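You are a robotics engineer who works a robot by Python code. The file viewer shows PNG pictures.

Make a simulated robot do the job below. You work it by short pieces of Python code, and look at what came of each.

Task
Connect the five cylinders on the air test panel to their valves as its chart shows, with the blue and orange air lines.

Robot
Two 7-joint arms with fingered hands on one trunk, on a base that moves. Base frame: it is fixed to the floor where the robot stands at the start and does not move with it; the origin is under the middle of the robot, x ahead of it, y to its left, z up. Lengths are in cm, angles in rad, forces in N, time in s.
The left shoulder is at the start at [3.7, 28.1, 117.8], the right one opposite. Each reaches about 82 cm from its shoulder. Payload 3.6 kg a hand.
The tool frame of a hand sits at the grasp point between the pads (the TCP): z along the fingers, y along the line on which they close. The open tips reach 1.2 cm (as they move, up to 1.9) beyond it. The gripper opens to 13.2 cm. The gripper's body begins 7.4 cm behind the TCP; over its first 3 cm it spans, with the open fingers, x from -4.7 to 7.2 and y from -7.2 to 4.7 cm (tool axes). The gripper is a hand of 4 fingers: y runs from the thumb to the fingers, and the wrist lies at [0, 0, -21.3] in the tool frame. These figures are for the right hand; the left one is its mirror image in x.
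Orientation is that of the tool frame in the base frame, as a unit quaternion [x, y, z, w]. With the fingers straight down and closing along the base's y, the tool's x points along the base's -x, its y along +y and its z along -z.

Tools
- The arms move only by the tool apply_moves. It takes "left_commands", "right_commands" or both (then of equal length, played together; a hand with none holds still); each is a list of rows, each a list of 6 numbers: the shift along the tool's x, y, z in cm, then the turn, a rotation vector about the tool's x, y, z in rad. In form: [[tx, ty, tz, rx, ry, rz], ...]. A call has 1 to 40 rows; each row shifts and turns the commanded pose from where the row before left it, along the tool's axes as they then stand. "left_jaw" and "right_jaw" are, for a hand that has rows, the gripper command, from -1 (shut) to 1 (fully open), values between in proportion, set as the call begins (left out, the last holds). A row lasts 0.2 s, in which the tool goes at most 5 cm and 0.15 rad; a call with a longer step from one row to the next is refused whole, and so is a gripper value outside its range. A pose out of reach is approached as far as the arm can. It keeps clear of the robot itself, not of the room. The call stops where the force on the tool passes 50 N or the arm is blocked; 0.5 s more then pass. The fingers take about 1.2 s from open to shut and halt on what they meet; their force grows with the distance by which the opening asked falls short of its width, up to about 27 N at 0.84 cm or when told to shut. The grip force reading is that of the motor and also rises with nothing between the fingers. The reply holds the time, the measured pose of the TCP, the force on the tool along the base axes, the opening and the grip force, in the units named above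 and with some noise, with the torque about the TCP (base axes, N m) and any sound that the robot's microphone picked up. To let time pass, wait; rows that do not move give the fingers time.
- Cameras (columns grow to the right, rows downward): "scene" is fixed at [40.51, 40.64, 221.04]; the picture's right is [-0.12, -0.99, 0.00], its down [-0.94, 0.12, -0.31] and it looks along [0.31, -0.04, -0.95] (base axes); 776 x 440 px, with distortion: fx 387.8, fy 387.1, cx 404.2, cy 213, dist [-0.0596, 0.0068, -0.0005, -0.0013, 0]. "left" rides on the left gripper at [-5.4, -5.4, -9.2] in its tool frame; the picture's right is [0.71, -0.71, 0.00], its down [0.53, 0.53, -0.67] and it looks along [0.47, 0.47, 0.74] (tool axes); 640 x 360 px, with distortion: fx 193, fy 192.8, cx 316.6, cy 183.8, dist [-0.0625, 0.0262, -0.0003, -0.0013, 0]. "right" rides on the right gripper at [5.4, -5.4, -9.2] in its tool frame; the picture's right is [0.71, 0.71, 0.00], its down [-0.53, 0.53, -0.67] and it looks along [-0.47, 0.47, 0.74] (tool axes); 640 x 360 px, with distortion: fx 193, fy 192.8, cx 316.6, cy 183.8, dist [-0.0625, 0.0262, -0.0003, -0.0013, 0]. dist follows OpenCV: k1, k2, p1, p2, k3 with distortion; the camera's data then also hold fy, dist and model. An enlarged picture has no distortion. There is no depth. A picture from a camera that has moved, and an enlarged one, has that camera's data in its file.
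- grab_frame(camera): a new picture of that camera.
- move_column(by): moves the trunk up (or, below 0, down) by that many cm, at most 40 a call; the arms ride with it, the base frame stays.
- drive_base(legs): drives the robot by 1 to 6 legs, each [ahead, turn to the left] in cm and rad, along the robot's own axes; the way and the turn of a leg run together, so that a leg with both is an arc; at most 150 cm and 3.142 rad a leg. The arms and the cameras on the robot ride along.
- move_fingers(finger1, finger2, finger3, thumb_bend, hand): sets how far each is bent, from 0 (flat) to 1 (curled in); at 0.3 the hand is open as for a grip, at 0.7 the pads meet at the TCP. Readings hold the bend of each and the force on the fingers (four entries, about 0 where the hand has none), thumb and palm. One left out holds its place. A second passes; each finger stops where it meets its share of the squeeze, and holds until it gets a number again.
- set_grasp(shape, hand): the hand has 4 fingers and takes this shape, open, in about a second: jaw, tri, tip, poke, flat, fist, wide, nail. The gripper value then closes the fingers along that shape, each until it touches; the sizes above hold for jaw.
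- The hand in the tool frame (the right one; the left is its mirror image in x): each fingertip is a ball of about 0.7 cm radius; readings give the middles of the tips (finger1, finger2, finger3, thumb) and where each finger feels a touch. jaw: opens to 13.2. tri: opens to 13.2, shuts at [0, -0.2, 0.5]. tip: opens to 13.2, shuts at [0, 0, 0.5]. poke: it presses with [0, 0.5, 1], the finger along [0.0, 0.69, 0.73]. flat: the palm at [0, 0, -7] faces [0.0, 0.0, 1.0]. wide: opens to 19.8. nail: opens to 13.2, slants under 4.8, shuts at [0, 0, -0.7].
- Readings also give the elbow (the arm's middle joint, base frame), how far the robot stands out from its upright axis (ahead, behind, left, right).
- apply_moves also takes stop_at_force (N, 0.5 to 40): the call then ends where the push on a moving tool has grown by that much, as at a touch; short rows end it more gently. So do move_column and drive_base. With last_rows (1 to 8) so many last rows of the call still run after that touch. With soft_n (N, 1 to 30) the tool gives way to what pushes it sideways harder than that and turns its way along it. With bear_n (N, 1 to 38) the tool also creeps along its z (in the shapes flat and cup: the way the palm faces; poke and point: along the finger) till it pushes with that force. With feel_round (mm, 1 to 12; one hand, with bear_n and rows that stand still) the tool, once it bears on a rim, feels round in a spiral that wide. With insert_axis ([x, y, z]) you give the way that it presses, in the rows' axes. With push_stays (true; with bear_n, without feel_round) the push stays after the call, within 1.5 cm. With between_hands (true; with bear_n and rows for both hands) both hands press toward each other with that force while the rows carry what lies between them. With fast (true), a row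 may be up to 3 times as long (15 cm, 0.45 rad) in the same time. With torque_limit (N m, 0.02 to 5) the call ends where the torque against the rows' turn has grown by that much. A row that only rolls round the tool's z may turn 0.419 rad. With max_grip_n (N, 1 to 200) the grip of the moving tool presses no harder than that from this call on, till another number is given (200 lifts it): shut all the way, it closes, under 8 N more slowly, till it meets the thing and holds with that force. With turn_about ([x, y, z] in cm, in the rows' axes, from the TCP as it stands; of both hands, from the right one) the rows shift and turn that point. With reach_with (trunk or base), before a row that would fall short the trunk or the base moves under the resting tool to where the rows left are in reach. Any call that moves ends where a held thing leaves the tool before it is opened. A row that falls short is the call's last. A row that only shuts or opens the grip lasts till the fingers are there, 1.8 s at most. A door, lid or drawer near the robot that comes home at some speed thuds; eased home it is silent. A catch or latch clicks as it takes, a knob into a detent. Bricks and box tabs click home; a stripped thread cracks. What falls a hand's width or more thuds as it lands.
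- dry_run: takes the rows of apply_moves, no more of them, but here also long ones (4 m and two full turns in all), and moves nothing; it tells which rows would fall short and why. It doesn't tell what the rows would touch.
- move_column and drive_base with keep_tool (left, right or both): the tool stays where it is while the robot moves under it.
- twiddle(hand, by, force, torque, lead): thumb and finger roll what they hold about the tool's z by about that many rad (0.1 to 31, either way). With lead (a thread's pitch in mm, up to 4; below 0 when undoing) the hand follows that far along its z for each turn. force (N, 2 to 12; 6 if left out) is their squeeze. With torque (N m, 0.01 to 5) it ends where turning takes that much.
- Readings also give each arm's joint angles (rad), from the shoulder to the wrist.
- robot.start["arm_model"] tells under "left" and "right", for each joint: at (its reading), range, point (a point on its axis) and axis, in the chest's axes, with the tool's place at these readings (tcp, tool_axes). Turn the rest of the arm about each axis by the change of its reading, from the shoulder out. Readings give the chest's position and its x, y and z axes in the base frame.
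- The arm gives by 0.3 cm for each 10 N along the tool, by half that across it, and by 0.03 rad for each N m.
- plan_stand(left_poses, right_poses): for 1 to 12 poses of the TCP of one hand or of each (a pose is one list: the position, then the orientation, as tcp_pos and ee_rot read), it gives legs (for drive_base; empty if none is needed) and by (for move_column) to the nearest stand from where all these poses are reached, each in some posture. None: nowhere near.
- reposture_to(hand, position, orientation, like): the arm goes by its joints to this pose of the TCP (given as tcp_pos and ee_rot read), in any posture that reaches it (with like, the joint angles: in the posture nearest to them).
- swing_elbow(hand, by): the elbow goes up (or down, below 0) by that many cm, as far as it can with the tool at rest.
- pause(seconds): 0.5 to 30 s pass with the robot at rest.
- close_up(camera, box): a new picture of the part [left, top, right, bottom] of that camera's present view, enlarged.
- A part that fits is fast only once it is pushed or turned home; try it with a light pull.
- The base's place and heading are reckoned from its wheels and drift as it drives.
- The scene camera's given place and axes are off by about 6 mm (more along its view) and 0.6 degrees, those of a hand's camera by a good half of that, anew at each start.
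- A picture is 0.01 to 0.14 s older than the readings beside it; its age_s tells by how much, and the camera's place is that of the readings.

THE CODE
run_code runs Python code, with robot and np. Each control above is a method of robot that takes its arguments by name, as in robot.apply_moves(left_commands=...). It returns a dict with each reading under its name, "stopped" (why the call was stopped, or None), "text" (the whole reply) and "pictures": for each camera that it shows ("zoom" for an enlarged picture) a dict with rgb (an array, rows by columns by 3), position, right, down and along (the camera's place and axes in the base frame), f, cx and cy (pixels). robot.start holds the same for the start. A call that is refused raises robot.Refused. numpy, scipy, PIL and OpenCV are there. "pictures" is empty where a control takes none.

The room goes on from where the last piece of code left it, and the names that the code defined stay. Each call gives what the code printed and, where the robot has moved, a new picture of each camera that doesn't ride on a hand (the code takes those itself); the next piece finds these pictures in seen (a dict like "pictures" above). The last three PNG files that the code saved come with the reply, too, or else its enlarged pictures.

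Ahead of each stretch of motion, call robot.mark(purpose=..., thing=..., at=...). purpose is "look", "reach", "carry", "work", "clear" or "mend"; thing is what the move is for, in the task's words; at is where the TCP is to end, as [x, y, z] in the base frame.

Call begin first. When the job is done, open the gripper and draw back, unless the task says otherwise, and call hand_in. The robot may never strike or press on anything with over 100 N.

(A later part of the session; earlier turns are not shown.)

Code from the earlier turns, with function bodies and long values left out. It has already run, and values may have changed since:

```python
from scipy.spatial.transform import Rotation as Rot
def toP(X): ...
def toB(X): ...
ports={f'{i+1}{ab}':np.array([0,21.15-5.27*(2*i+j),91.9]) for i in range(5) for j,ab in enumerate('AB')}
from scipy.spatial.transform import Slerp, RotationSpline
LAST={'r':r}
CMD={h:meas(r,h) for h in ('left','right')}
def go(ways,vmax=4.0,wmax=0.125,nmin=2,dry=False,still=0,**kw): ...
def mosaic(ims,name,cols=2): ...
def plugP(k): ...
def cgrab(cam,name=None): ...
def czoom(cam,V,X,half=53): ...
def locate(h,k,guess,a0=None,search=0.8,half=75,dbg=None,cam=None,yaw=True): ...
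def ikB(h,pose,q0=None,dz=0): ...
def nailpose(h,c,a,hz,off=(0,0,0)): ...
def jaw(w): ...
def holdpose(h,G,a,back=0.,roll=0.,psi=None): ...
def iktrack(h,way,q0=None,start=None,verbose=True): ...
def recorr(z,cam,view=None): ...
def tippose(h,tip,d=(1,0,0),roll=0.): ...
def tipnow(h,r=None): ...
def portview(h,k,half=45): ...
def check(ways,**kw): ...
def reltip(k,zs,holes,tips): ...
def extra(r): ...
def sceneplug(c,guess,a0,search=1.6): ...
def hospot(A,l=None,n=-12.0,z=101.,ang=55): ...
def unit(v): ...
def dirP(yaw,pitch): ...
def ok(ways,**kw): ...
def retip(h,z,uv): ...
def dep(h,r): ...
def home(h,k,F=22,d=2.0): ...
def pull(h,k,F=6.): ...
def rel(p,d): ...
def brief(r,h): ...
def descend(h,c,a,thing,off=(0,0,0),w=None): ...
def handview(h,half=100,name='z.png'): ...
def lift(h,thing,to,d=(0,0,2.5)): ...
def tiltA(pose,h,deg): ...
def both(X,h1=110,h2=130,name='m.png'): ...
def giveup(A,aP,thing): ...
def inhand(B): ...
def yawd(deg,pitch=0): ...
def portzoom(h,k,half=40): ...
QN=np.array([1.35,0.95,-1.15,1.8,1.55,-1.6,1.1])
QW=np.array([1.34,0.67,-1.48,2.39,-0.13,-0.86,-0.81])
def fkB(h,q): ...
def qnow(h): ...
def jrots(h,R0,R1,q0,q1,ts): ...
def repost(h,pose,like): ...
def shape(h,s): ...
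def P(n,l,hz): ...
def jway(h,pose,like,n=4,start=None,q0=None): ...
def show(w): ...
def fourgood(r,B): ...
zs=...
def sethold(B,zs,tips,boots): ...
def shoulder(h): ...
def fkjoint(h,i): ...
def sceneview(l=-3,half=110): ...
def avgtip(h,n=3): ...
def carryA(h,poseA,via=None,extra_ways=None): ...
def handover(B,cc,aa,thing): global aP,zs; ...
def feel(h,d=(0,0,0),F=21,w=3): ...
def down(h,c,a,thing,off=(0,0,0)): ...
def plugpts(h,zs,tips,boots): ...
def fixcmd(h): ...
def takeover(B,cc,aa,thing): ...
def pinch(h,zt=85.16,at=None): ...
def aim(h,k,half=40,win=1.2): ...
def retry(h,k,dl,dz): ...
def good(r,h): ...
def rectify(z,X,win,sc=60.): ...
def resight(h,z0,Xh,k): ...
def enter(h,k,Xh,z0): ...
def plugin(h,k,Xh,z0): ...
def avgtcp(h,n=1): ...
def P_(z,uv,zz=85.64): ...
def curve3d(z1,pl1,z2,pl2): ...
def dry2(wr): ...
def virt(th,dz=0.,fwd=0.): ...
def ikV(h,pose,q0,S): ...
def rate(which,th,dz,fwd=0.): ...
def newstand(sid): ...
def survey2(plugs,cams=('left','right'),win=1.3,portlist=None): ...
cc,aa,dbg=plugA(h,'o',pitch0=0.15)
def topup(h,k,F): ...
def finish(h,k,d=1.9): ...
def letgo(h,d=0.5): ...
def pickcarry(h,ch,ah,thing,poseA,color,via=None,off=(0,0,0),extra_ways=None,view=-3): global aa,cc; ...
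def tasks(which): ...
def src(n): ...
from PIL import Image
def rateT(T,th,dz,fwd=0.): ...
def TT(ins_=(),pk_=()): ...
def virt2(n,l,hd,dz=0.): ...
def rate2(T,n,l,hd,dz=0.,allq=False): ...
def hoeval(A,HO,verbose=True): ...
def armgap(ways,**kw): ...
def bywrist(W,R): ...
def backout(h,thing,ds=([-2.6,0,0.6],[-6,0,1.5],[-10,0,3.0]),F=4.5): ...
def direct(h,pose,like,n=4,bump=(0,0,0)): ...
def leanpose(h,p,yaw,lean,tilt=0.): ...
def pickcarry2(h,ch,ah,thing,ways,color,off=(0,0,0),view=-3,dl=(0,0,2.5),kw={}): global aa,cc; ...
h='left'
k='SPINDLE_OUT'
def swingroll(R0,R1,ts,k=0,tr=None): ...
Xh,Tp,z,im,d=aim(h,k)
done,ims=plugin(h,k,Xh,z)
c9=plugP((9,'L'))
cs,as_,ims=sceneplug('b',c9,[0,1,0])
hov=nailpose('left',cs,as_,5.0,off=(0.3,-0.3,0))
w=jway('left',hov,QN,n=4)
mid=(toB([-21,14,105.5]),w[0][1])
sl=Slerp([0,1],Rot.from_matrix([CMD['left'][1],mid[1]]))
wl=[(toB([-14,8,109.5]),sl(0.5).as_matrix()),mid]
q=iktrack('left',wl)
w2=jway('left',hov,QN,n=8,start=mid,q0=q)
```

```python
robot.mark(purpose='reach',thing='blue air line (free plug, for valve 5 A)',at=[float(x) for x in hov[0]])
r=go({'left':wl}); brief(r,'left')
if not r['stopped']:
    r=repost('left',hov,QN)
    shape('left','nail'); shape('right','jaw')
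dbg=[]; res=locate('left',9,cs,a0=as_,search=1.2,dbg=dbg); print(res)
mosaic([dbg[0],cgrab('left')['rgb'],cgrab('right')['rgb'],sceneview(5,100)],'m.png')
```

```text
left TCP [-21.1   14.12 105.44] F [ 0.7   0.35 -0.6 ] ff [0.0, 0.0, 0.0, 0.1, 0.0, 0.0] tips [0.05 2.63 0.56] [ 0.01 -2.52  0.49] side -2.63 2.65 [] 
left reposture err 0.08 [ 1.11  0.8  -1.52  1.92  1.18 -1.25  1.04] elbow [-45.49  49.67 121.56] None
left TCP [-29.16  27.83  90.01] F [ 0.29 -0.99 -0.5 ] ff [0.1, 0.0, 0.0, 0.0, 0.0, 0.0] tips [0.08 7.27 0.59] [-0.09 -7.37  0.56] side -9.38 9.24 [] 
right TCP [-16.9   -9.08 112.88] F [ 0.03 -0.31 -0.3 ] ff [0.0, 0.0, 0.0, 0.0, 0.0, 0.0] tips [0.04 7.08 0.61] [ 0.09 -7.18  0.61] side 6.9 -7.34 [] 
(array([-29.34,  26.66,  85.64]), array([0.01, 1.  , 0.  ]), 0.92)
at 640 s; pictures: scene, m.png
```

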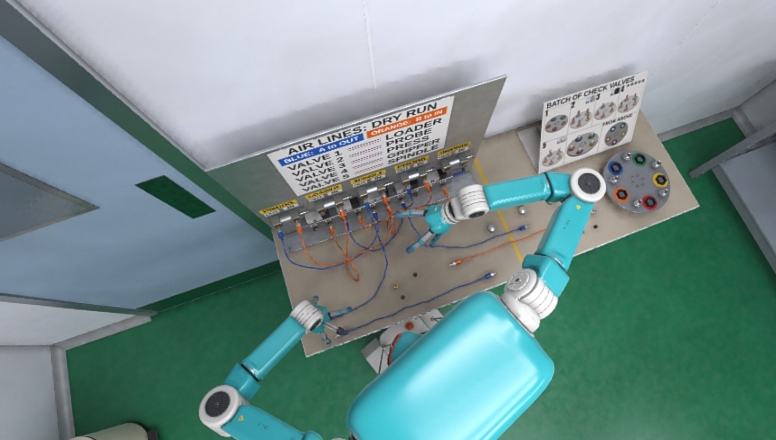

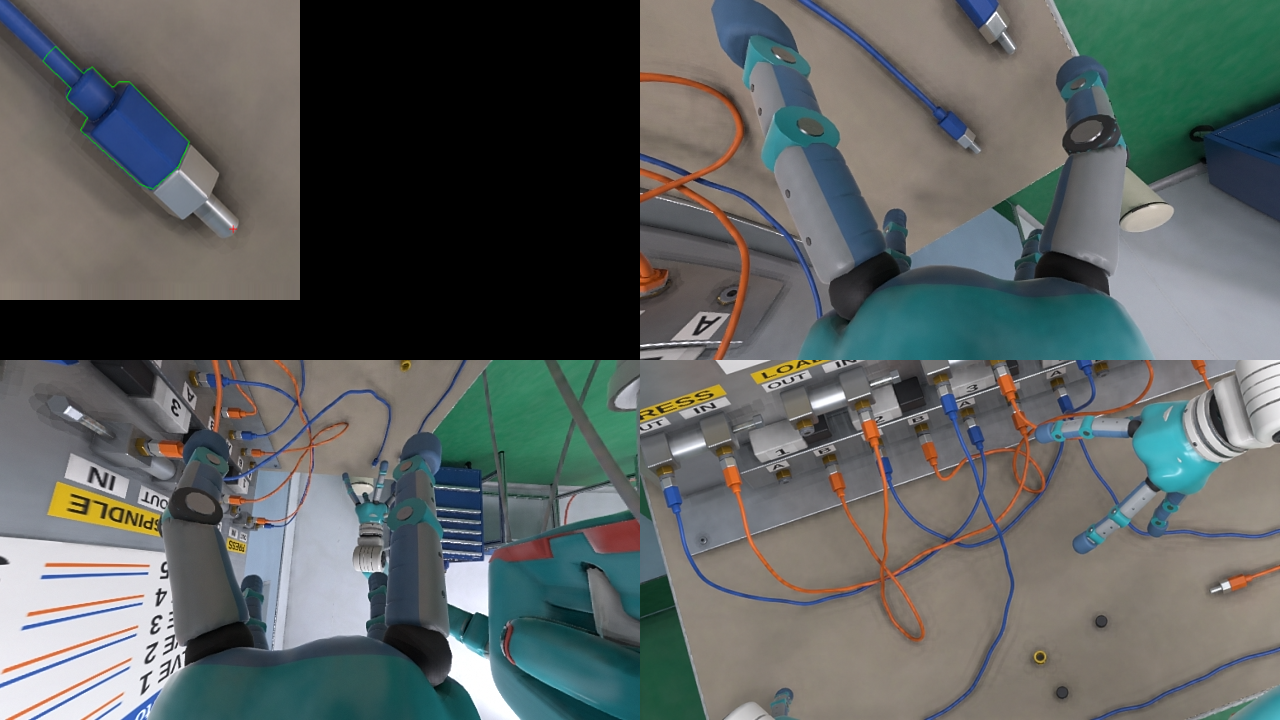

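```python
ch,ah,_=res
r=go({'left':[nailpose('left',ch,ah,2.7)]},vmax=0.45,left_jaw=jaw(2.3)); brief(r,'left')
dbg=[]; res=locate('left',9,ch,a0=ah,dbg=dbg); print(res)
HO=dict(l=22,n=-21,z=103,ang=68); poseA,G,pW=hoeval('left',HO)
wA=[leanpose('left',[-28.5,29.5,93],90,0,2),leanpose('left',[-25,28,100.5],82,0,6),poseA]
Rs,res_=swingroll(CMD['right'][1],pW[1],[0.35,0.72,1],0); print(res_,toP(pW[0]-pW[1]@[0,0,21.3]))
wr=[bywrist(W,R) for W,R in zip(([-21.5,-16,124],[-26.5,-10,118]),Rs)]+[pW]
ways={'left':wA,'right':wr}; print([toP(x[0]).round(1) for x in wr]); print(check(ways,vmax=3.0)); iktrack('right',wr); print(armgap(ways,vmax=3.0))
```

```text
left TCP [-29.41  28.04  87.57] F [-0.42  0.4   0.3 ] ff [0.0, 0.0, 0.0, 0.0, 0.0, 0.0] tips [-0.02  1.79 -0.69] [-0.04 -2.36 -0.61] side -9.61 9.2 [] 
(array([-29.41,  26.7 ,  85.64]), array([0.02, 1.  , 0.  ]), 0.93)
{'l': 22, 'n': -21, 'z': 103, 'ang': 68}  A e0.0 q2 0.68 q4 1.69 q6 -1.26| Aup e0.0 q2 0.79 q4 1.64 q6 -1.33| W e0.0 q2 0.65 q4 2.38 q6 -1.05| G e0.0 q2 0.49 q4 2.02 q6 -0.94| elbowB [-17. -24. 115.]
-1.2896700262455065 [-32.61  -6.72 114.13]
[array([-17.6,   0.1, 110.6]), array([-20.5,   7.8, 107.9]), array([-25.1,  11.8, 106.8])]
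every row is in reach
right err 0.00 min|q6| 0.91 [ 0.64  1.1  -0.74  2.46  0.94 -0.94 -1.  ] elbow [-20.81 -44.55 119.25]
right err 0.00 min|q6| 0.96 [ 0.62  0.8  -0.98  2.41  0.33 -0.96 -1.22] elbow [-20.84 -37.77 112.09]
right err 0.00 min|q6| 0.99 [ 0.58  0.61 -1.18  2.38 -0.13 -1.02 -1.41] elbow [-22.88 -33.22 107.7 ]
[31.  29.7 28.  26.3 24.7 23.1 21.1 18.5 16.1 14.  11.4  8.8  6.9  6.2]
at 642 s; pictures: scene, 1649_zoom.png
```

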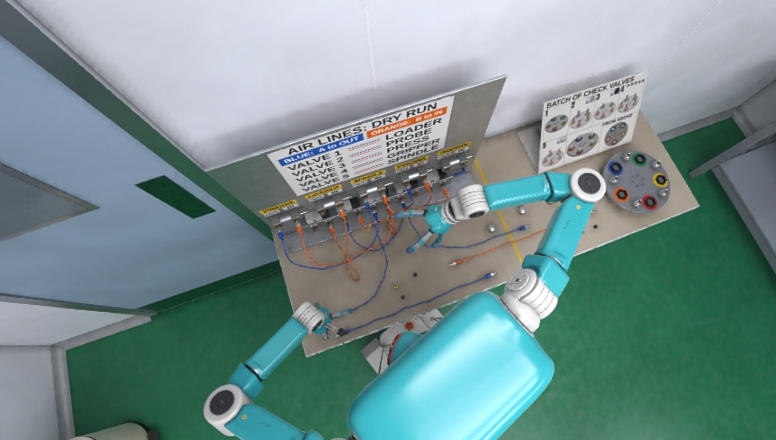

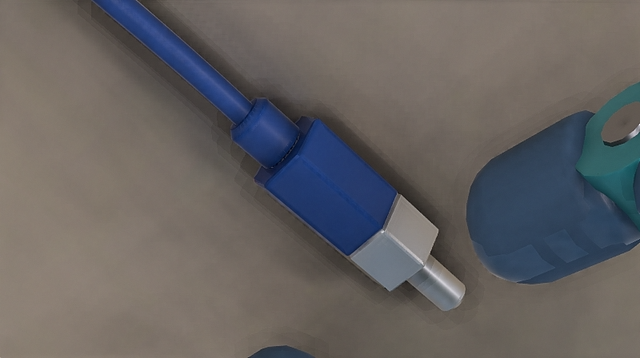

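```python
ch,ah,_=res
done=pickcarry2('left',ch,ah,'blue air line (free plug, for valve 5 A)',ways,'b',view=8,kw=dict(right_jaw=jaw(4.8))); print(done,qnow('right'))
```

```text
left TCP [-29.36  27.93  85.3 ] F [-0.26 -0.25  0.4 ] ff [0.0, 0.0, 0.0, 0.0, 0.1, 0.0] tips [-0.02  1.79 -0.69] [-0.01 -1.78 -0.7 ] side -9.61 9.6 [] 
tcp [-29.4   27.8   85.45] move [ 0.02  0.18 -0.29]
left TCP [-29.28  28.16  85.24] F [-0.29  0.07  3.7 ] ff [0.0, 3.1, 1.8, 0.1, 3.5, 0.0] tips [ 0.    1.27 -0.68] [ 0.06 -1.16 -0.76] side -9.3 8.96 [] 
[None, [0.0, 0.79, -0.55], [8.94, 0.05, 0.15], [-0.05, -0.72, -0.72]]
left TCP [-29.31  28.18  87.56] F [-0.89 -0.31 -0.9 ] ff [0.0, 3.4, 0.0, 0.0, 3.7, 0.0] tips [ 0.    1.27 -0.68] [-0.03 -1.15 -0.7 ] side -8.28 7.9 [] 
[None, [-0.02, 0.66, -0.49], None, [-0.04, -0.68, -0.69]]
left TCP [-21.11  21.87 103.04] F [ 0.38  0.32 -1.2 ] ff [0.0, 3.2, 0.0, 0.1, 3.5, 0.0] tips [ 0.    1.27 -0.68] [-0.03 -1.15 -0.7 ] side -8.11 7.9 [] 
[]
A-held: centre [-21.52  20.64 103.51] yaw/pitch [66.98  3.42] q 5.48 shift [0.15 0.03] pinch at s=1.87
True [ 0.6   0.61 -1.2   2.38 -0.13 -1.03 -1.38]
at 651 s; pictures: scene, m.png
```

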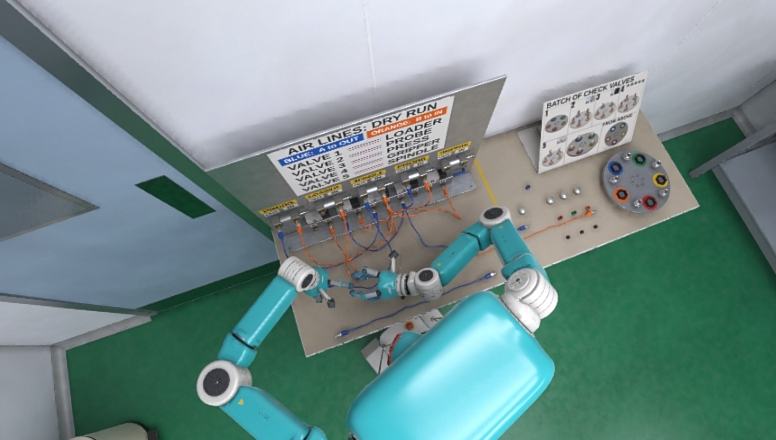

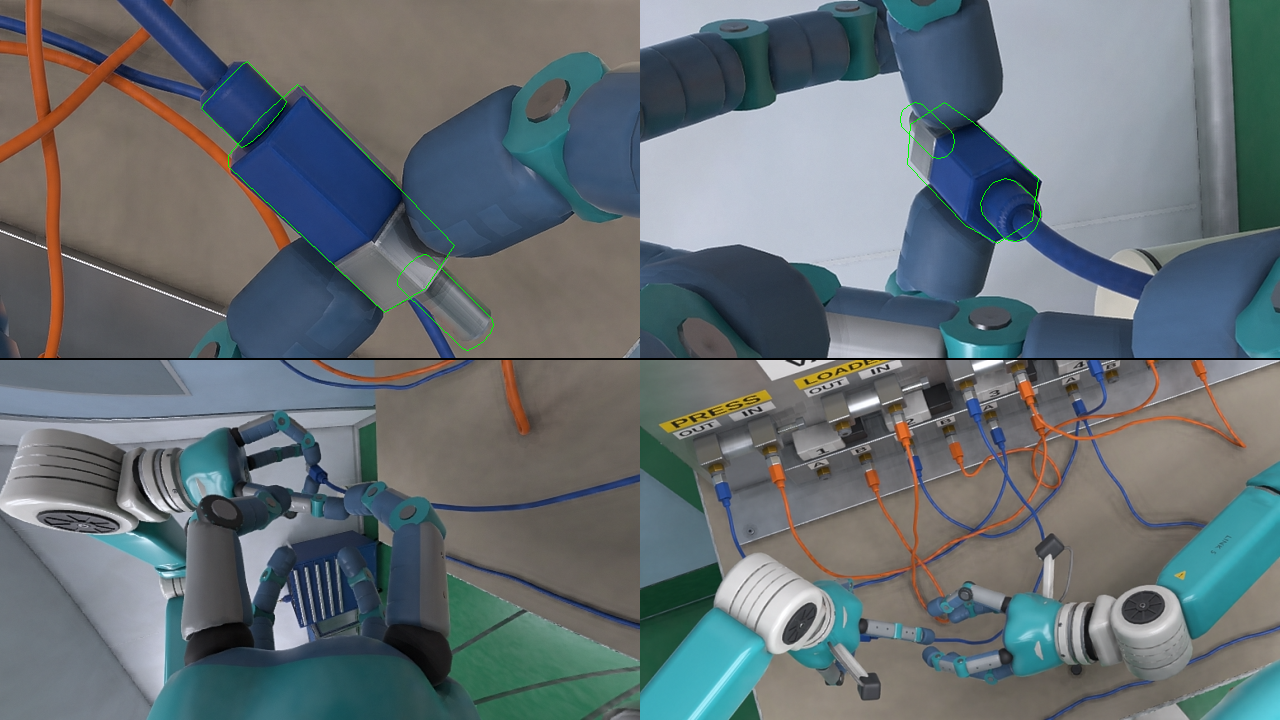

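```python
print(handover('right',cc,aa,'blue air line (plug for valve 5 A)')); print(qnow('right'))
S=cgrab('scene'); Image.fromarray(czoom('scene',S,toB([-18,-5,88]),75)['rgb']).save('s.png')
```

```text
pre-grasp error [0.04 0.05 0.27]
right TCP [-21.92  20.04 103.4 ] F [-0.22 -0.98 -0.4 ] ff [0.0, 0.0, 0.0, 0.0, 0.0, 0.0] tips [0.02 2.22 0.39] [ 0.03 -2.31  0.52] side 2.24 -2.2 [] 
left TCP [-21.12  21.89 103.05] F [ 0.17 -0.14 -0.3 ] ff [0.0, 3.2, 0.1, 0.0, 3.5, 0.0] tips [ 0.    1.27 -0.68] [-0.03 -1.15 -0.7 ] side -8.11 7.9 [] 
right TCP [-21.89  20.03 103.4 ] F [-0.33 -0.54  0.7 ] ff [10.7, 11.3, 9.5, 0.0, 11.5, 0.0] tips [0.02 1.03 0.7 ] [-0.01 -1.15  0.56] side 1.06 -1.16 [] 
left TCP [-21.11  21.91 103.02] F [-0.56  0.23 -0.4 ] ff [0.0, 2.8, 0.0, 0.1, 3.1, 0.0] tips [ 0.    1.27 -0.68] [-0.03 -1.15 -0.7 ] side -8.11 7.9 [] 
[[1.06, -0.01, 0.62], [0.02, 1.03, 0.7], [-1.16, 0.04, 0.49], [-0.01, -1.15, 0.56]]
right TCP [-21.93  20.05 103.39] F [ 0.76  0.65 -0.1 ] ff [10.8, 11.5, 9.3, 0.0, 11.1, 0.0] tips [0.02 1.03 0.7 ] [-0.01 -1.15  0.56] side 1.06 -1.16 [] 
left TCP [-19.36  25.73 110.04] F [-0.58 -0.28  0.5 ] ff [0.0, 0.0, 0.0, 0.1, 0.0, 0.0] tips [-0.02  1.9  -0.71] [-0.03 -1.9  -0.64] side -9.29 9.59 [] 
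True
[ 0.67  0.41 -1.2   2.02 -0.18 -0.87 -1.35]
at 657 s; pictures: scene, m.png, s.png
```

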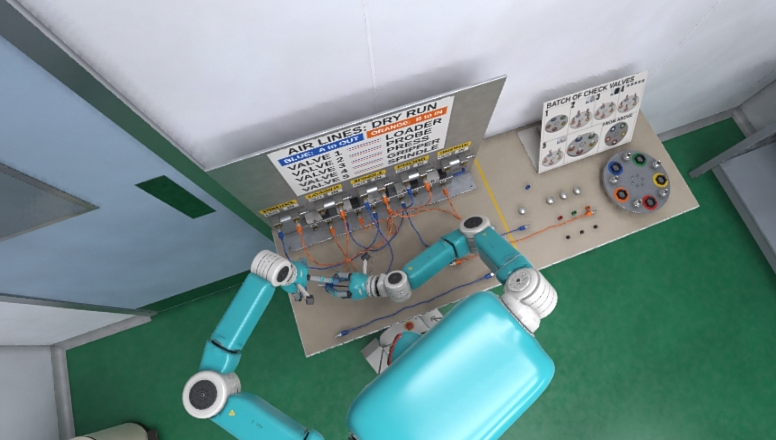

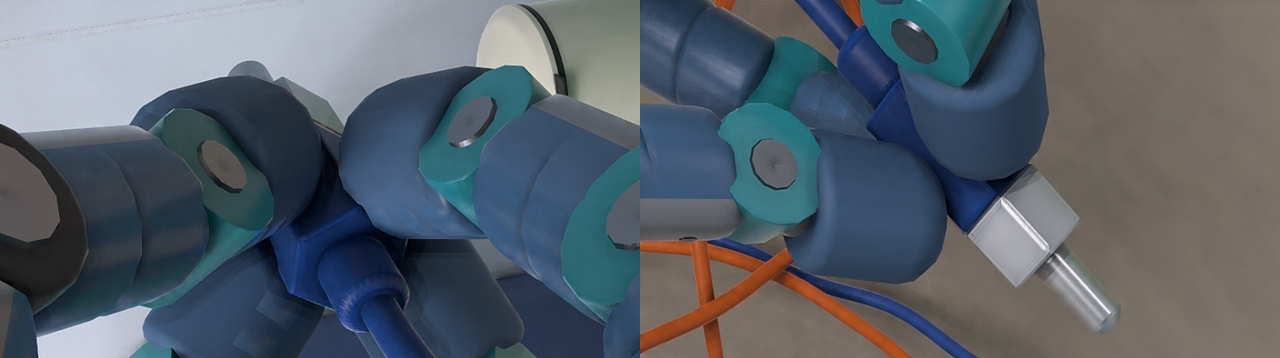

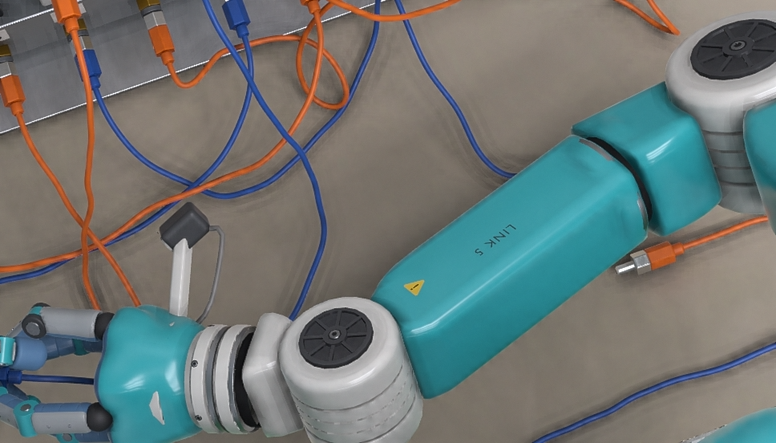

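```python
h='right'; k='5A'
ims=sethold(h,zs,[(251,84),(465,320)],[(374,308),(212,42)])
wr=[tippose(h,[-16.5,15,106.5],yawd(68,-2)),tippose(h,[-15.5,-1,105],yawd(66,-2)),tippose(h,[-15,-13,101.3],yawd(48,0)),tippose(h,[-12,-21.5,96.5],yawd(20,0)),tippose(h,ports[k]+[-5,-0.6,0.8],yawd(4,0)),tippose(h,ports[k]+[-2,0,0])]
ok({h:wr+[tippose(h,ports[k]+[2.5,0,0])]},vmax=3.0)
robot.mark(purpose='carry',thing='blue air line to valve 5 A',at=[float(x) for x in tippose(h,ports[k]+[1.3,0,0])[0]])
r=go({h:wr},vmax=3.0); brief(r,h); print(extra(r),qnow(h))
Xh,Tp,z,im,d=aim(h,k); print(Xh-ports[k],Tp)
mosaic([z['rgb'],im,cgrab(h)['rgb'],sceneview(-12,100)],'m.png')
```

```text
tip [-20.39  23.39 103.41] yaw/pitch [67.44  0.29] tool tip [-0.82 -0.75  3.7 ] a [-0.23 -0.22  0.95] shift [-0.14  0.26 -0.11] res 1.0
right TCP [ -5.83 -20.91  92.22] F [-1.49  0.65  0.1 ] ff [11.5, 11.3, 10.0, 0.0, 10.9, 0.0] tips [0.02 1.03 0.7 ] [ 0.04 -1.09  0.45] side 1.1 -1.16 [] 
[] [-0.26  0.48 -0.4   2.03 -0.8  -0.89 -1.09]
hole - nominal [ 0.    0.01 -0.11] sd [0. 0. 0.] score 0.75 tip - hole [-1.97  0.15  0.1 ] model tip px [359. 255.]
[ 0.    0.01 -0.11] [ -1.97 -20.89  92.04]
at 662 s; pictures: scene, m.png
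```

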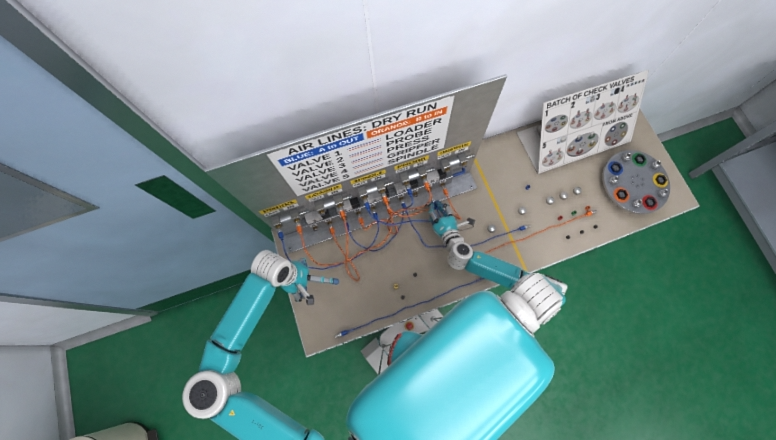

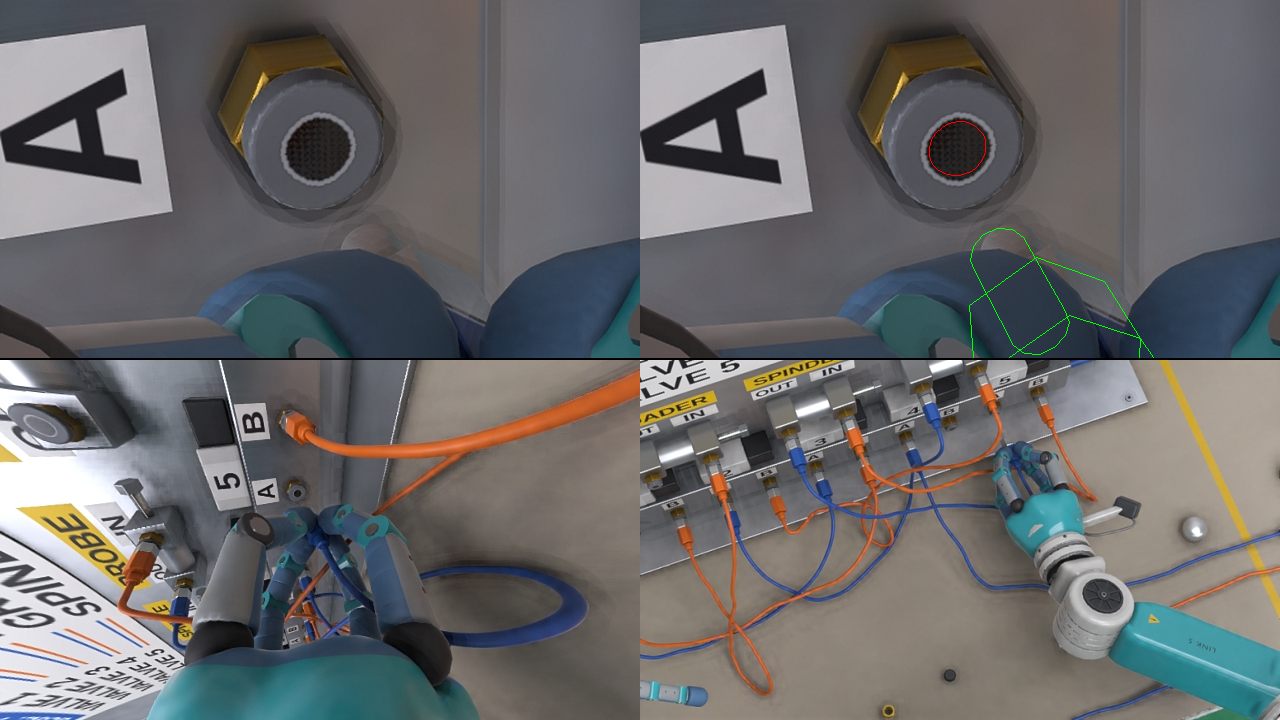

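```python
retip(h,z,(370,253)); done,ims=plugin(h,k,Xh,z); print(done); mosaic(ims+[cgrab(h)['rgb'],sceneview(-15,70)],'m.png'); print(toP(np.array(LAST['r']['right_elbow'])))
```

```text
tip moved by [-0.02 -0.01 -0.11]
tip-mouth [-0.66  0.09  0.07] F [-0.1   0.02 -0.6 ] stop None []
resight [0.   0.05 0.07] score 0.94 err [-0.64 -0.09 -0.01]
tip-mouth [0.9  0.11 0.08] F [-7.29 -1.83 -0.3 ] stop None []
tip-mouth [1.49 0.07 0.08] F [-24.62  -4.56   2.8 ] stop None ['heard: snap']
tip-mouth [1.17 0.14 0.03] F [ 7.68 -1.85  0.  ] stop None []
DONE ['1B', '2A', '2B', '3A', '3B', '4A', '5A', '5B', 'LOADER_IN', 'PRESS_IN', 'PRESS_OUT', 'PROBE_IN', 'PROBE_OUT', 'SPINDLE_IN', 'SPINDLE_OUT']
True
[-44.1  -40.34 100.93]
at 667 s; pictures: scene, m.png
```

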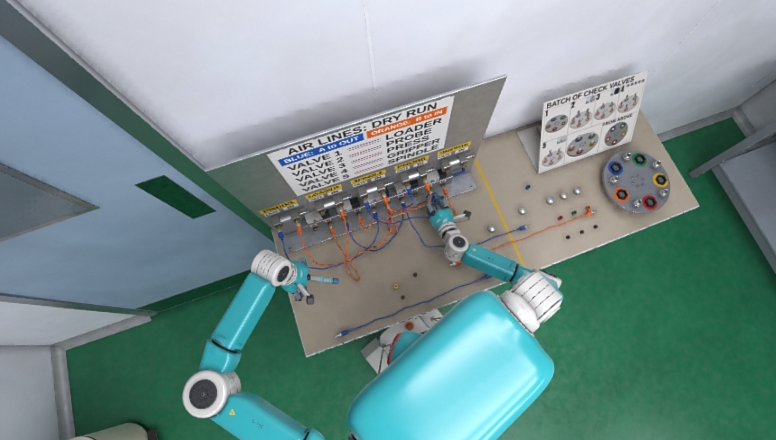

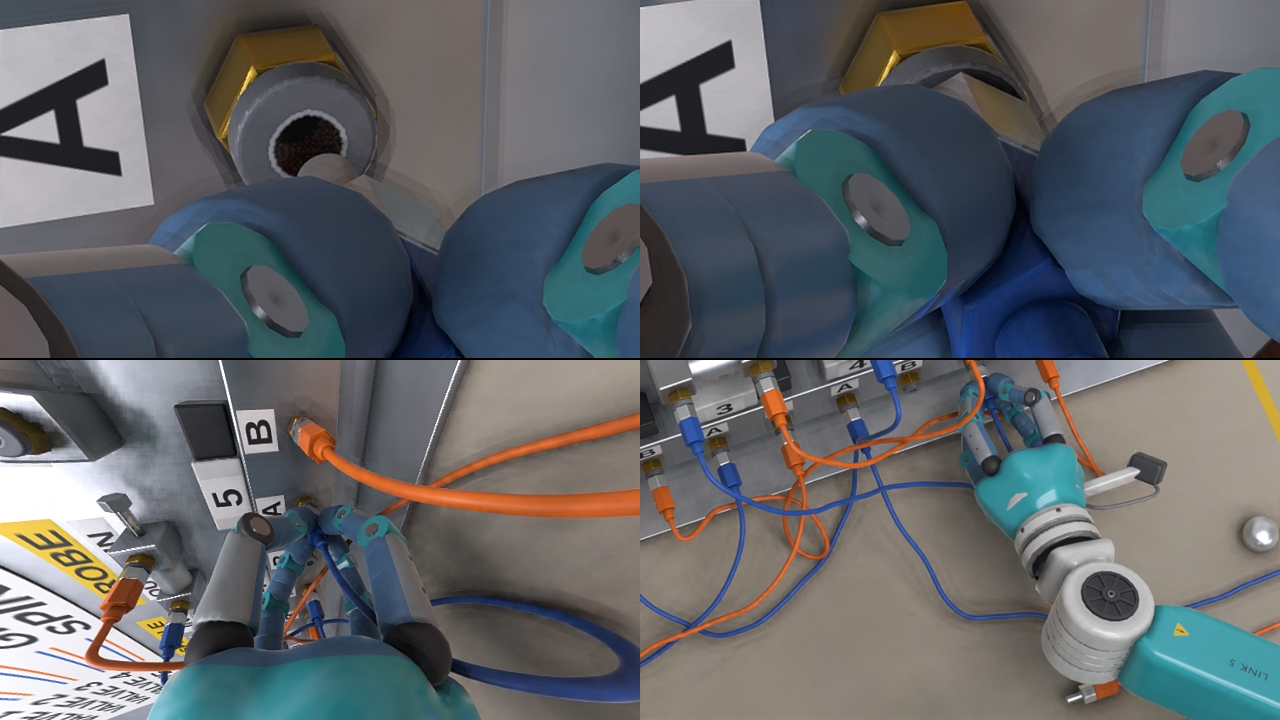

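```python
r=backout('right','blue air line in valve 5 A',ds=([-2.6,0,0.9],[-5.5,-0.7,2.5],[-9,-1.5,5.0]))
fixcmd('right')
c10=plugP((10,'R')); print(c10)
hov=leanpose('right',c10+[0.3,-1.3,4.3],-90,13); 
QRN=np.array([0.25,1.45,-1.2,2.47,0.7,-1.2,1.6])
print(ikB('right',hov,q0=QRN)[:2],ikB('right',hov,q0=qnow('right'))[:2])
w=jway('right',hov,QRN,n=8); print([toP(x[0]).round(1) for x in w])
w=jway('right',hov,qnow('right'),n=4); print([toP(x[0]).round(1) for x in w],check({'right':w})); iktrack('right',w)
mosaic([cgrab('right')['rgb'],sceneview(-22,80)],'m.png')
```

```text
right TCP [ -2.52 -20.9   92.01] F [ 0.48 -1.03 -0.9 ] ff [0.0, 0.1, 0.1, 0.1, 0.0, 0.0] tips [0.03 2.61 0.47] [ 0.06 -2.69  0.47] side 2.56 -2.63 [] 
right TCP [-11.83 -22.41  97.01] F [-0.29  0.07 -0.4 ] ff [0.0, 0.1, 0.0, 0.2, 0.1, 0.0] tips [0.03 2.61 0.47] [-0.06 -2.6   0.47] side 2.56 -2.52 [] 
[]
right cmd offset [ 0.06 -0.09 -0.04]
[-34.36 -30.07  85.64]
(array([-0.05,  1.53, -0.87,  2.48,  1.  , -1.12,  1.38]), np.float64(0.0011312607197296373)) (array([-0.53,  0.98, -0.16,  2.46,  0.91, -1.67,  0.99]), np.float64(0.0006208332946676879))
[array([-12.6, -20.4,  95. ]), array([-14.3, -19. ,  92.9]), array([-16.9, -18.7,  90.8]), array([-19.9, -19.5,  89. ]), array([-23.4, -21.4,  87.8]), array([-26.9, -24.3,  87.4]), array([-30.5, -27.8,  88.1]), array([-34.1, -31.4,  89.9])]
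[array([-14.2, -26.5,  91.9]), array([-19.3, -28.8,  88.3]), array([-26.3, -30.2,  87.4]), array([-34.1, -31.4,  89.9])] every row is in reach
right err 0.00 min|q6| 0.96 [-0.52  0.41 -0.21  2.33 -0.37 -1.03 -0.86] elbow [-54.7  -42.31 103.26]
right err 0.00 min|q6| 1.08 [-0.55  0.23 -0.    2.37  0.   -1.32 -0.64] elbow [-57.2  -38.24 102.19]
right err 0.00 min|q6| 1.40 [-0.51  0.04  0.2   2.41  0.14 -1.77 -0.37] elbow [-57.59 -32.82 100.76]
right err 0.05 min|q6| 1.87 [-0.55  0.55  0.06  2.45  0.7  -2.01  0.67] elbow [-53.43 -46.61 105.82]
at 673 s; pictures: scene, m.png
```

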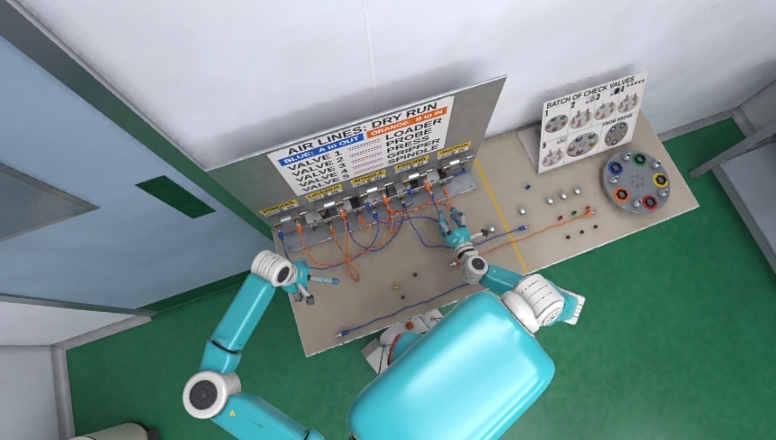

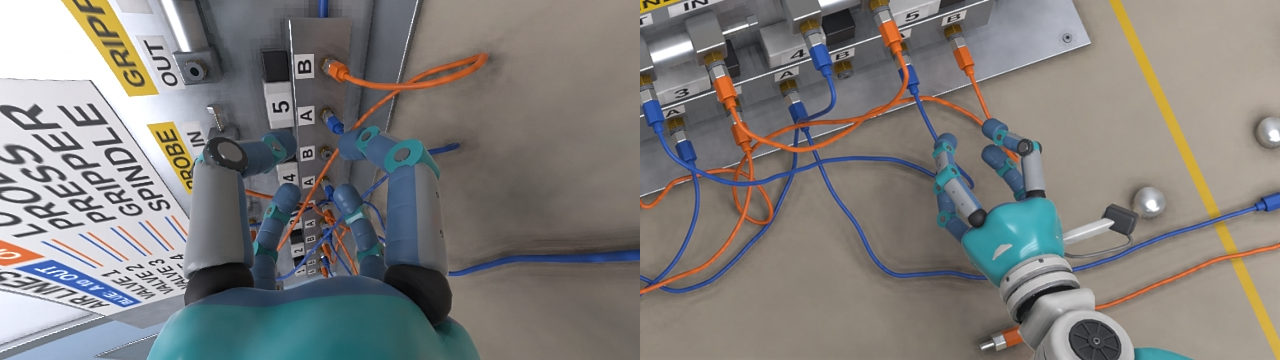

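```python
w=jway('right',hov,QRN,n=4)
wr=[bywrist(W,x[1]) for W,x in zip(([-30.5,-24,107],[-28.8,-26.5,110],[-28.3,-29,111]),w)]+[hov]
print([toP(x[0]).round(1) for x in wr],check({'right':wr})); iktrack('right',wr)
HO=dict(l=15,n=-19,z=111,ang=50); poseA,G,pW=hoeval('right',HO)
pP=holdpose('left',[-22.5,31,108.5],dirP(-30,2),0); print(ikB('left',pP,q0=QW)[:2])
wl=direct('left',pP,QW,bump=(1,0.5,0)); ways={'left':wl,'right':wr}; print(check(ways)); iktrack('left',wl)
```

```text
[array([-13.4, -19.2,  95.2]), array([-18. , -20.2,  92.8]), array([-25.2, -24.9,  90.3]), array([-34.1, -31.4,  89.9])] every row is in reach
right err 0.00 min|q6| 0.96 [-0.43  0.52 -0.29  2.39 -0.2  -0.96 -0.92] elbow [-50.86 -44.27 103.49]
right err 0.00 min|q6| 1.02 [-0.44  0.44 -0.09  2.44  0.33 -1.29 -0.67] elbow [-51.59 -42.82 102.73]
right err 0.00 min|q6| 1.37 [-0.45  0.28  0.1   2.45  0.48 -1.79 -0.26] elbow [-53.68 -39.1  101.37]
right err 0.01 min|q6| 1.85 [-0.55  0.55  0.06  2.45  0.7  -2.01  0.67] elbow [-53.42 -46.61 105.83]
{'l': 15, 'n': -19, 'z': 111, 'ang': 50}  A e0.0 q2 0.47 q4 1.56 q6 -1.29| Aup e0.0 q2 0.61 q4 1.57 q6 -1.38| W e0.0 q2 1.40 q4 2.33 q6 0.06| G e0.0 q2 1.05 q4 2.17 q6 -0.17| elbowB [-50.  54. 127.]
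(array([ 0.82,  1.37, -1.26,  2.24, -0.32, -0.2 , -0.76]), np.float64(0.0001060631131155793))
every row is in reach
left err 0.00 min|q6| 1.27 [ 1.37  0.94 -1.29  2.08  1.19 -1.27  0.41] elbow [-45.17  51.32 131.36]
left err 0.00 min|q6| 1.13 [ 1.26  1.08 -1.41  2.35  0.53 -1.13  0.22] elbow [-49.66  54.04 129.72]
left err 0.00 min|q6| 0.80 [ 1.13  1.25 -1.56  2.38 -0.11 -0.8  -0.13] elbow [-55.45  56.23 128.96]
left err 0.01 min|q6| 0.25 [ 1.01  1.39 -1.5   2.24 -0.7  -0.25 -0.34] elbow [-60.4   57.2  129.36]
at 673 s; pictures: scene
```

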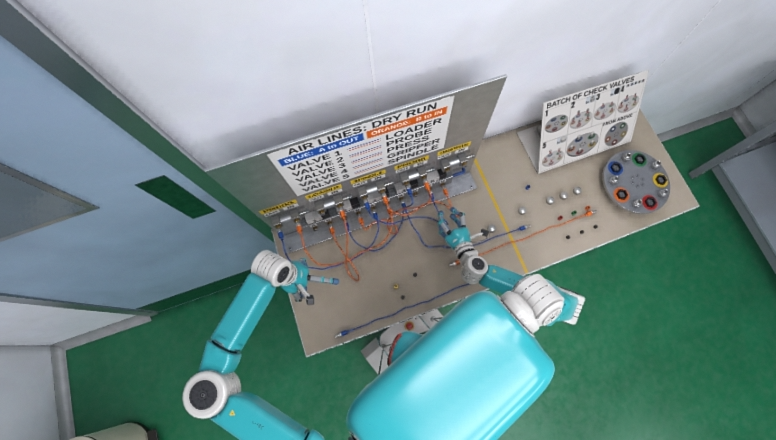

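```python
for nw in (2,3):
    q=iktrack('right',wr[:nw],verbose=False)
    w2=jway('right',hov,QRN,n=6,start=wr[nw-1],q0=q); print(nw,[toP(x[0]).round(1) for x in w2])
sl=Slerp([0,1],Rot.from_matrix([CMD['right'][1],hov[1]]))
w=jway('right',hov,qnow('right'),n=4)
wr2=[bywrist(W,x[1]) for W,x in zip(([-30.5,-25,107],[-28.8,-28,110],[-28.3,-30,111]),w)]+[hov]
print([toP(x[0]).round(1) for x in wr2],check({'right':wr2})); iktrack('right',wr2)
for nw in (2,3):
    q=iktrack('right',wr2[:nw],verbose=False)
    w2=jway('right',hov,QRN,n=6,start=wr2[nw-1],q0=q); print(nw,[toP(x[0]).round(1) for x in w2])
```

```text
2 [array([-20. , -17.1,  92.7]), array([-23. , -16.2,  91.8]), array([-26.3, -17.5,  90.6]), array([-29.3, -20.8,  89.5]), array([-31.9, -25.6,  89.2]), array([-34.1, -31.4,  89.9])]
3 [array([-24.1, -21.7,  91.3]), array([-25. , -19.7,  91.3]), array([-27.1, -19.7,  90.7]), array([-29.7, -21.9,  89.9]), array([-32.1, -26. ,  89.4]), array([-34.1, -31.4,  89.9])]
[array([-13.5, -26. ,  94.2]), array([-17.6, -28.9,  91.9]), array([-24.8, -30.3,  90. ]), array([-34.1, -31.4,  89.9])] every row is in reach
right err 0.00 min|q6| 0.97 [-0.48  0.41 -0.19  2.39 -0.33 -1.12 -0.91] elbow [-53.53 -42.02 102.75]
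right err 0.00 min|q6| 1.18 [-0.47  0.22  0.07  2.44  0.05 -1.48 -0.69] elbow [-54.63 -37.52 101.02]
right err 0.00 min|q6| 1.56 [-0.42  0.02  0.27  2.45  0.14 -1.91 -0.41] elbow [-54.88 -31.8   99.64]
right err 0.05 min|q6| 1.98 [-0.55  0.55  0.06  2.45  0.7  -2.01  0.67] elbow [-53.42 -46.61 105.83]
2 [array([-16.9, -22.8,  93. ]), array([-19. , -18.8,  92.7]), array([-22.7, -17.9,  91.4]), array([-26.9, -20.1,  89.9]), array([-30.8, -25. ,  89.2]), array([-34.1, -31.4,  89.9])]
3 [array([-20.1, -25.6,  92.3]), array([-19.6, -21.2,  93.1]), array([-22. , -19. ,  92.4]), array([-26. , -20.3,  90.8]), array([-30.3, -24.8,  89.6]), array([-34.1, -31.4,  89.9])]
at 673 s; pictures: scene
```

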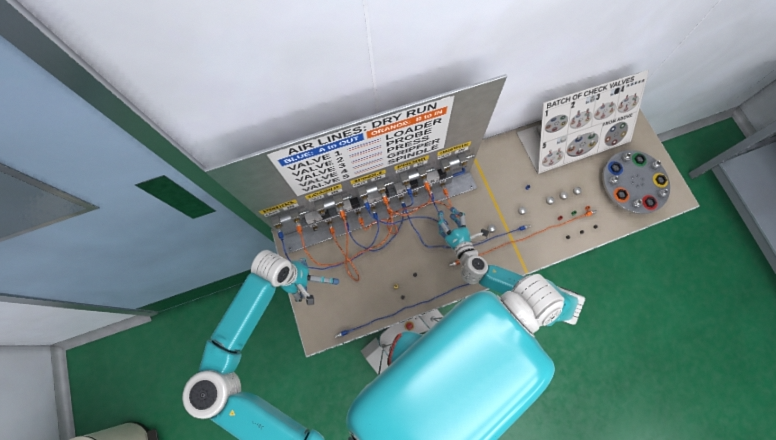

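```python
wl=direct('left',pP,QW,n=2,bump=(1,0.5,0)); ways={'left':wl,'right':wr[:2]}; ok(ways)
robot.mark(purpose='reach',thing='blue air line (right plug, for valve 1 A)',at=[float(x) for x in hov[0]])
r=go(ways); brief(r,'right'); brief(r,'left'); print(qnow('right'),qnow('left'))
w2=jway('right',hov,QRN,n=6); zmin=min(toP(x[0])[2] for x in w2); print([toP(x[0]).round(1) for x in w2])
if not r['stopped'] and zmin>88.6:
    r=repost('right',hov,QRN); shape('right','nail'); shape('left','jaw')
    dbg=[]; res=locate('right',10,c10,a0=[0,-1,0],dbg=dbg); print(res,c10)
    mosaic([dbg[0],cgrab('right')['rgb'],cgrab('left')['rgb'],sceneview(-5,110)],'m.png')
```

```text
right TCP [-17.96 -19.83  92.67] F [ 0.23  0.56 -0.6 ] ff [0.0, 0.0, 0.0, 0.1, 0.0, 0.0] tips [0.03 2.61 0.47] [-0.06 -2.6   0.47] side 2.56 -2.52 [] 
left TCP [-23.06  31.27 108.59] F [-0.59  0.13  0.  ] ff [0.0, 0.1, 0.2, 0.0, 0.1, 0.0] tips [-0.02  1.9  -0.71] [-0.03 -1.9  -0.64] side -9.29 9.59 [] 
[-0.43  0.43 -0.09  2.44  0.33 -1.3  -0.67] [ 1.    1.4  -1.48  2.24 -0.66 -0.25 -0.38]
[array([-20.1, -17.9,  92.5]), array([-22.9, -17.4,  91.6]), array([-26.1, -18.7,  90.4]), array([-29.1, -21.7,  89.5]), array([-31.8, -26.1,  89.2]), array([-34.1, -31.4,  89.9])]
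right reposture err 0.08 [-0.16  1.51 -0.74  2.49  1.01 -1.17  1.35] elbow [-34.33 -56.09 124.92] None
right TCP [-34.01 -31.29  89.94] F [ 0.42 -0.4   0.4 ] ff [0.1, 0.0, 0.0, 0.0, 0.0, 0.1] tips [0.   7.07 0.6 ] [-0.02 -7.21  0.66] side 8.78 -9.11 [] 
left TCP [-23.05  31.26 108.6 ] F [-0.43 -0.52  1.4 ] ff [0.1, 0.0, 0.0, 0.0, 0.1, 0.0] tips [-0.02  7.04  0.59] [ 0.04 -7.15  0.67] side -7.0 7.25 [] 
(array([-34.15, -30.46,  85.64]), array([ 0.01, -1.  ,  0.  ]), 0.88) [-34.36 -30.07  85.64]
at 683 s; pictures: scene, m.png
```

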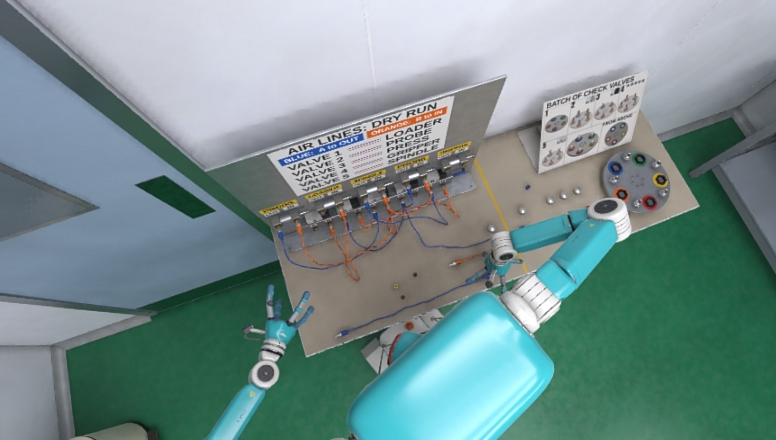

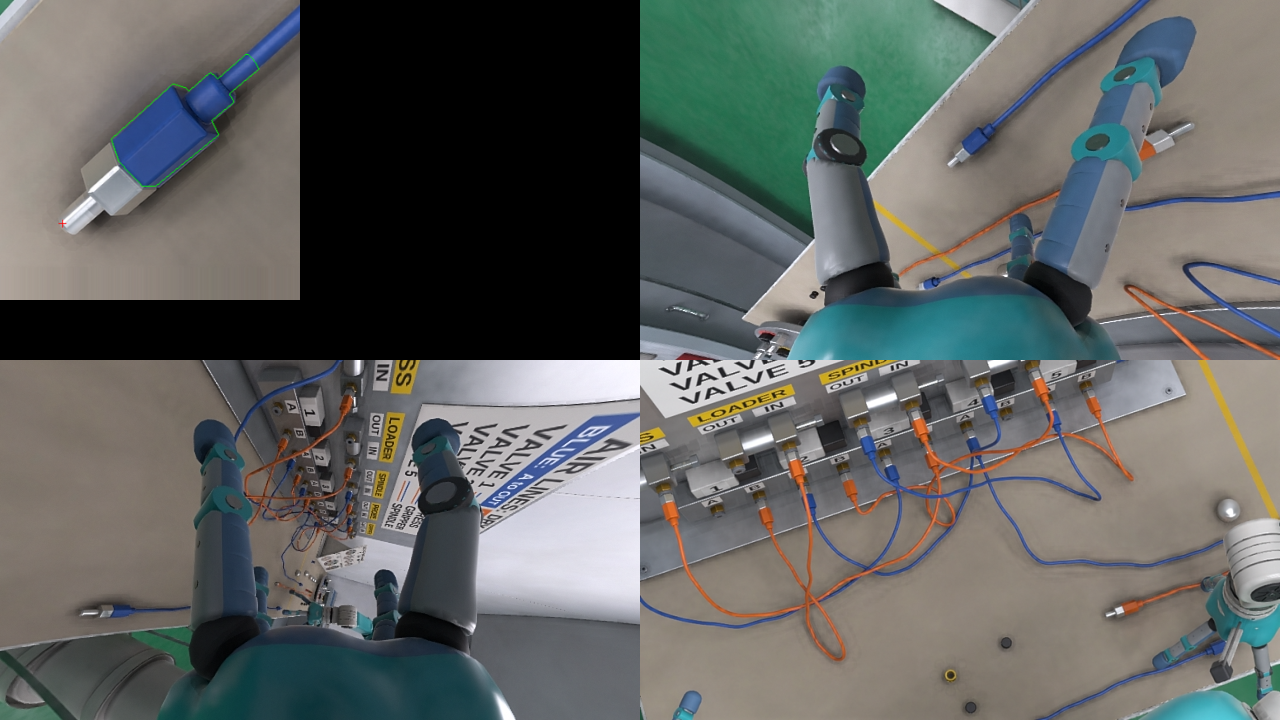

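```python
ch,ah,_=res
w=[leanpose('right',[-34.15,-31.7,88.3],-90,5),nailpose('right',ch,ah,2.2)]
ok({'right':w},vmax=0.5,wmax=0.04)
r=go({'right':w},vmax=0.5,wmax=0.04,right_jaw=jaw(2.3)); brief(r,'right'); print(qnow('right'))
dbg=[]; res=locate('right',10,ch,a0=ah,dbg=dbg); print(res)
zL=czoom('left',cgrab('left'),toB([-9,22,95]),140); zS=czoom('scene',cgrab('scene'),toB([-9,21,94]),53)
Image.fromarray(zL['rgb']).save('z.png'); Image.fromarray(zS['rgb']).save('s.png'); mosaic([dbg[0],cgrab('right')['rgb']],'m.png')
```

```text
right TCP [-34.11 -31.68  87.16] F [-0.75 -0.14  0.  ] ff [0.0, 0.0, 0.0, 0.0, 0.0, 0.0] tips [-0.01  1.92 -0.72] [ 0.03 -2.43 -0.69] side 9.63 -9.58 [] 
[-0.31  1.43 -0.78  2.52  0.54 -1.15  1.49]
(array([-34.05, -30.26,  85.64]), array([ 0.03, -1.  ,  0.  ]), 0.95)
at 685 s; pictures: scene, z.png, s.png, m.png
```

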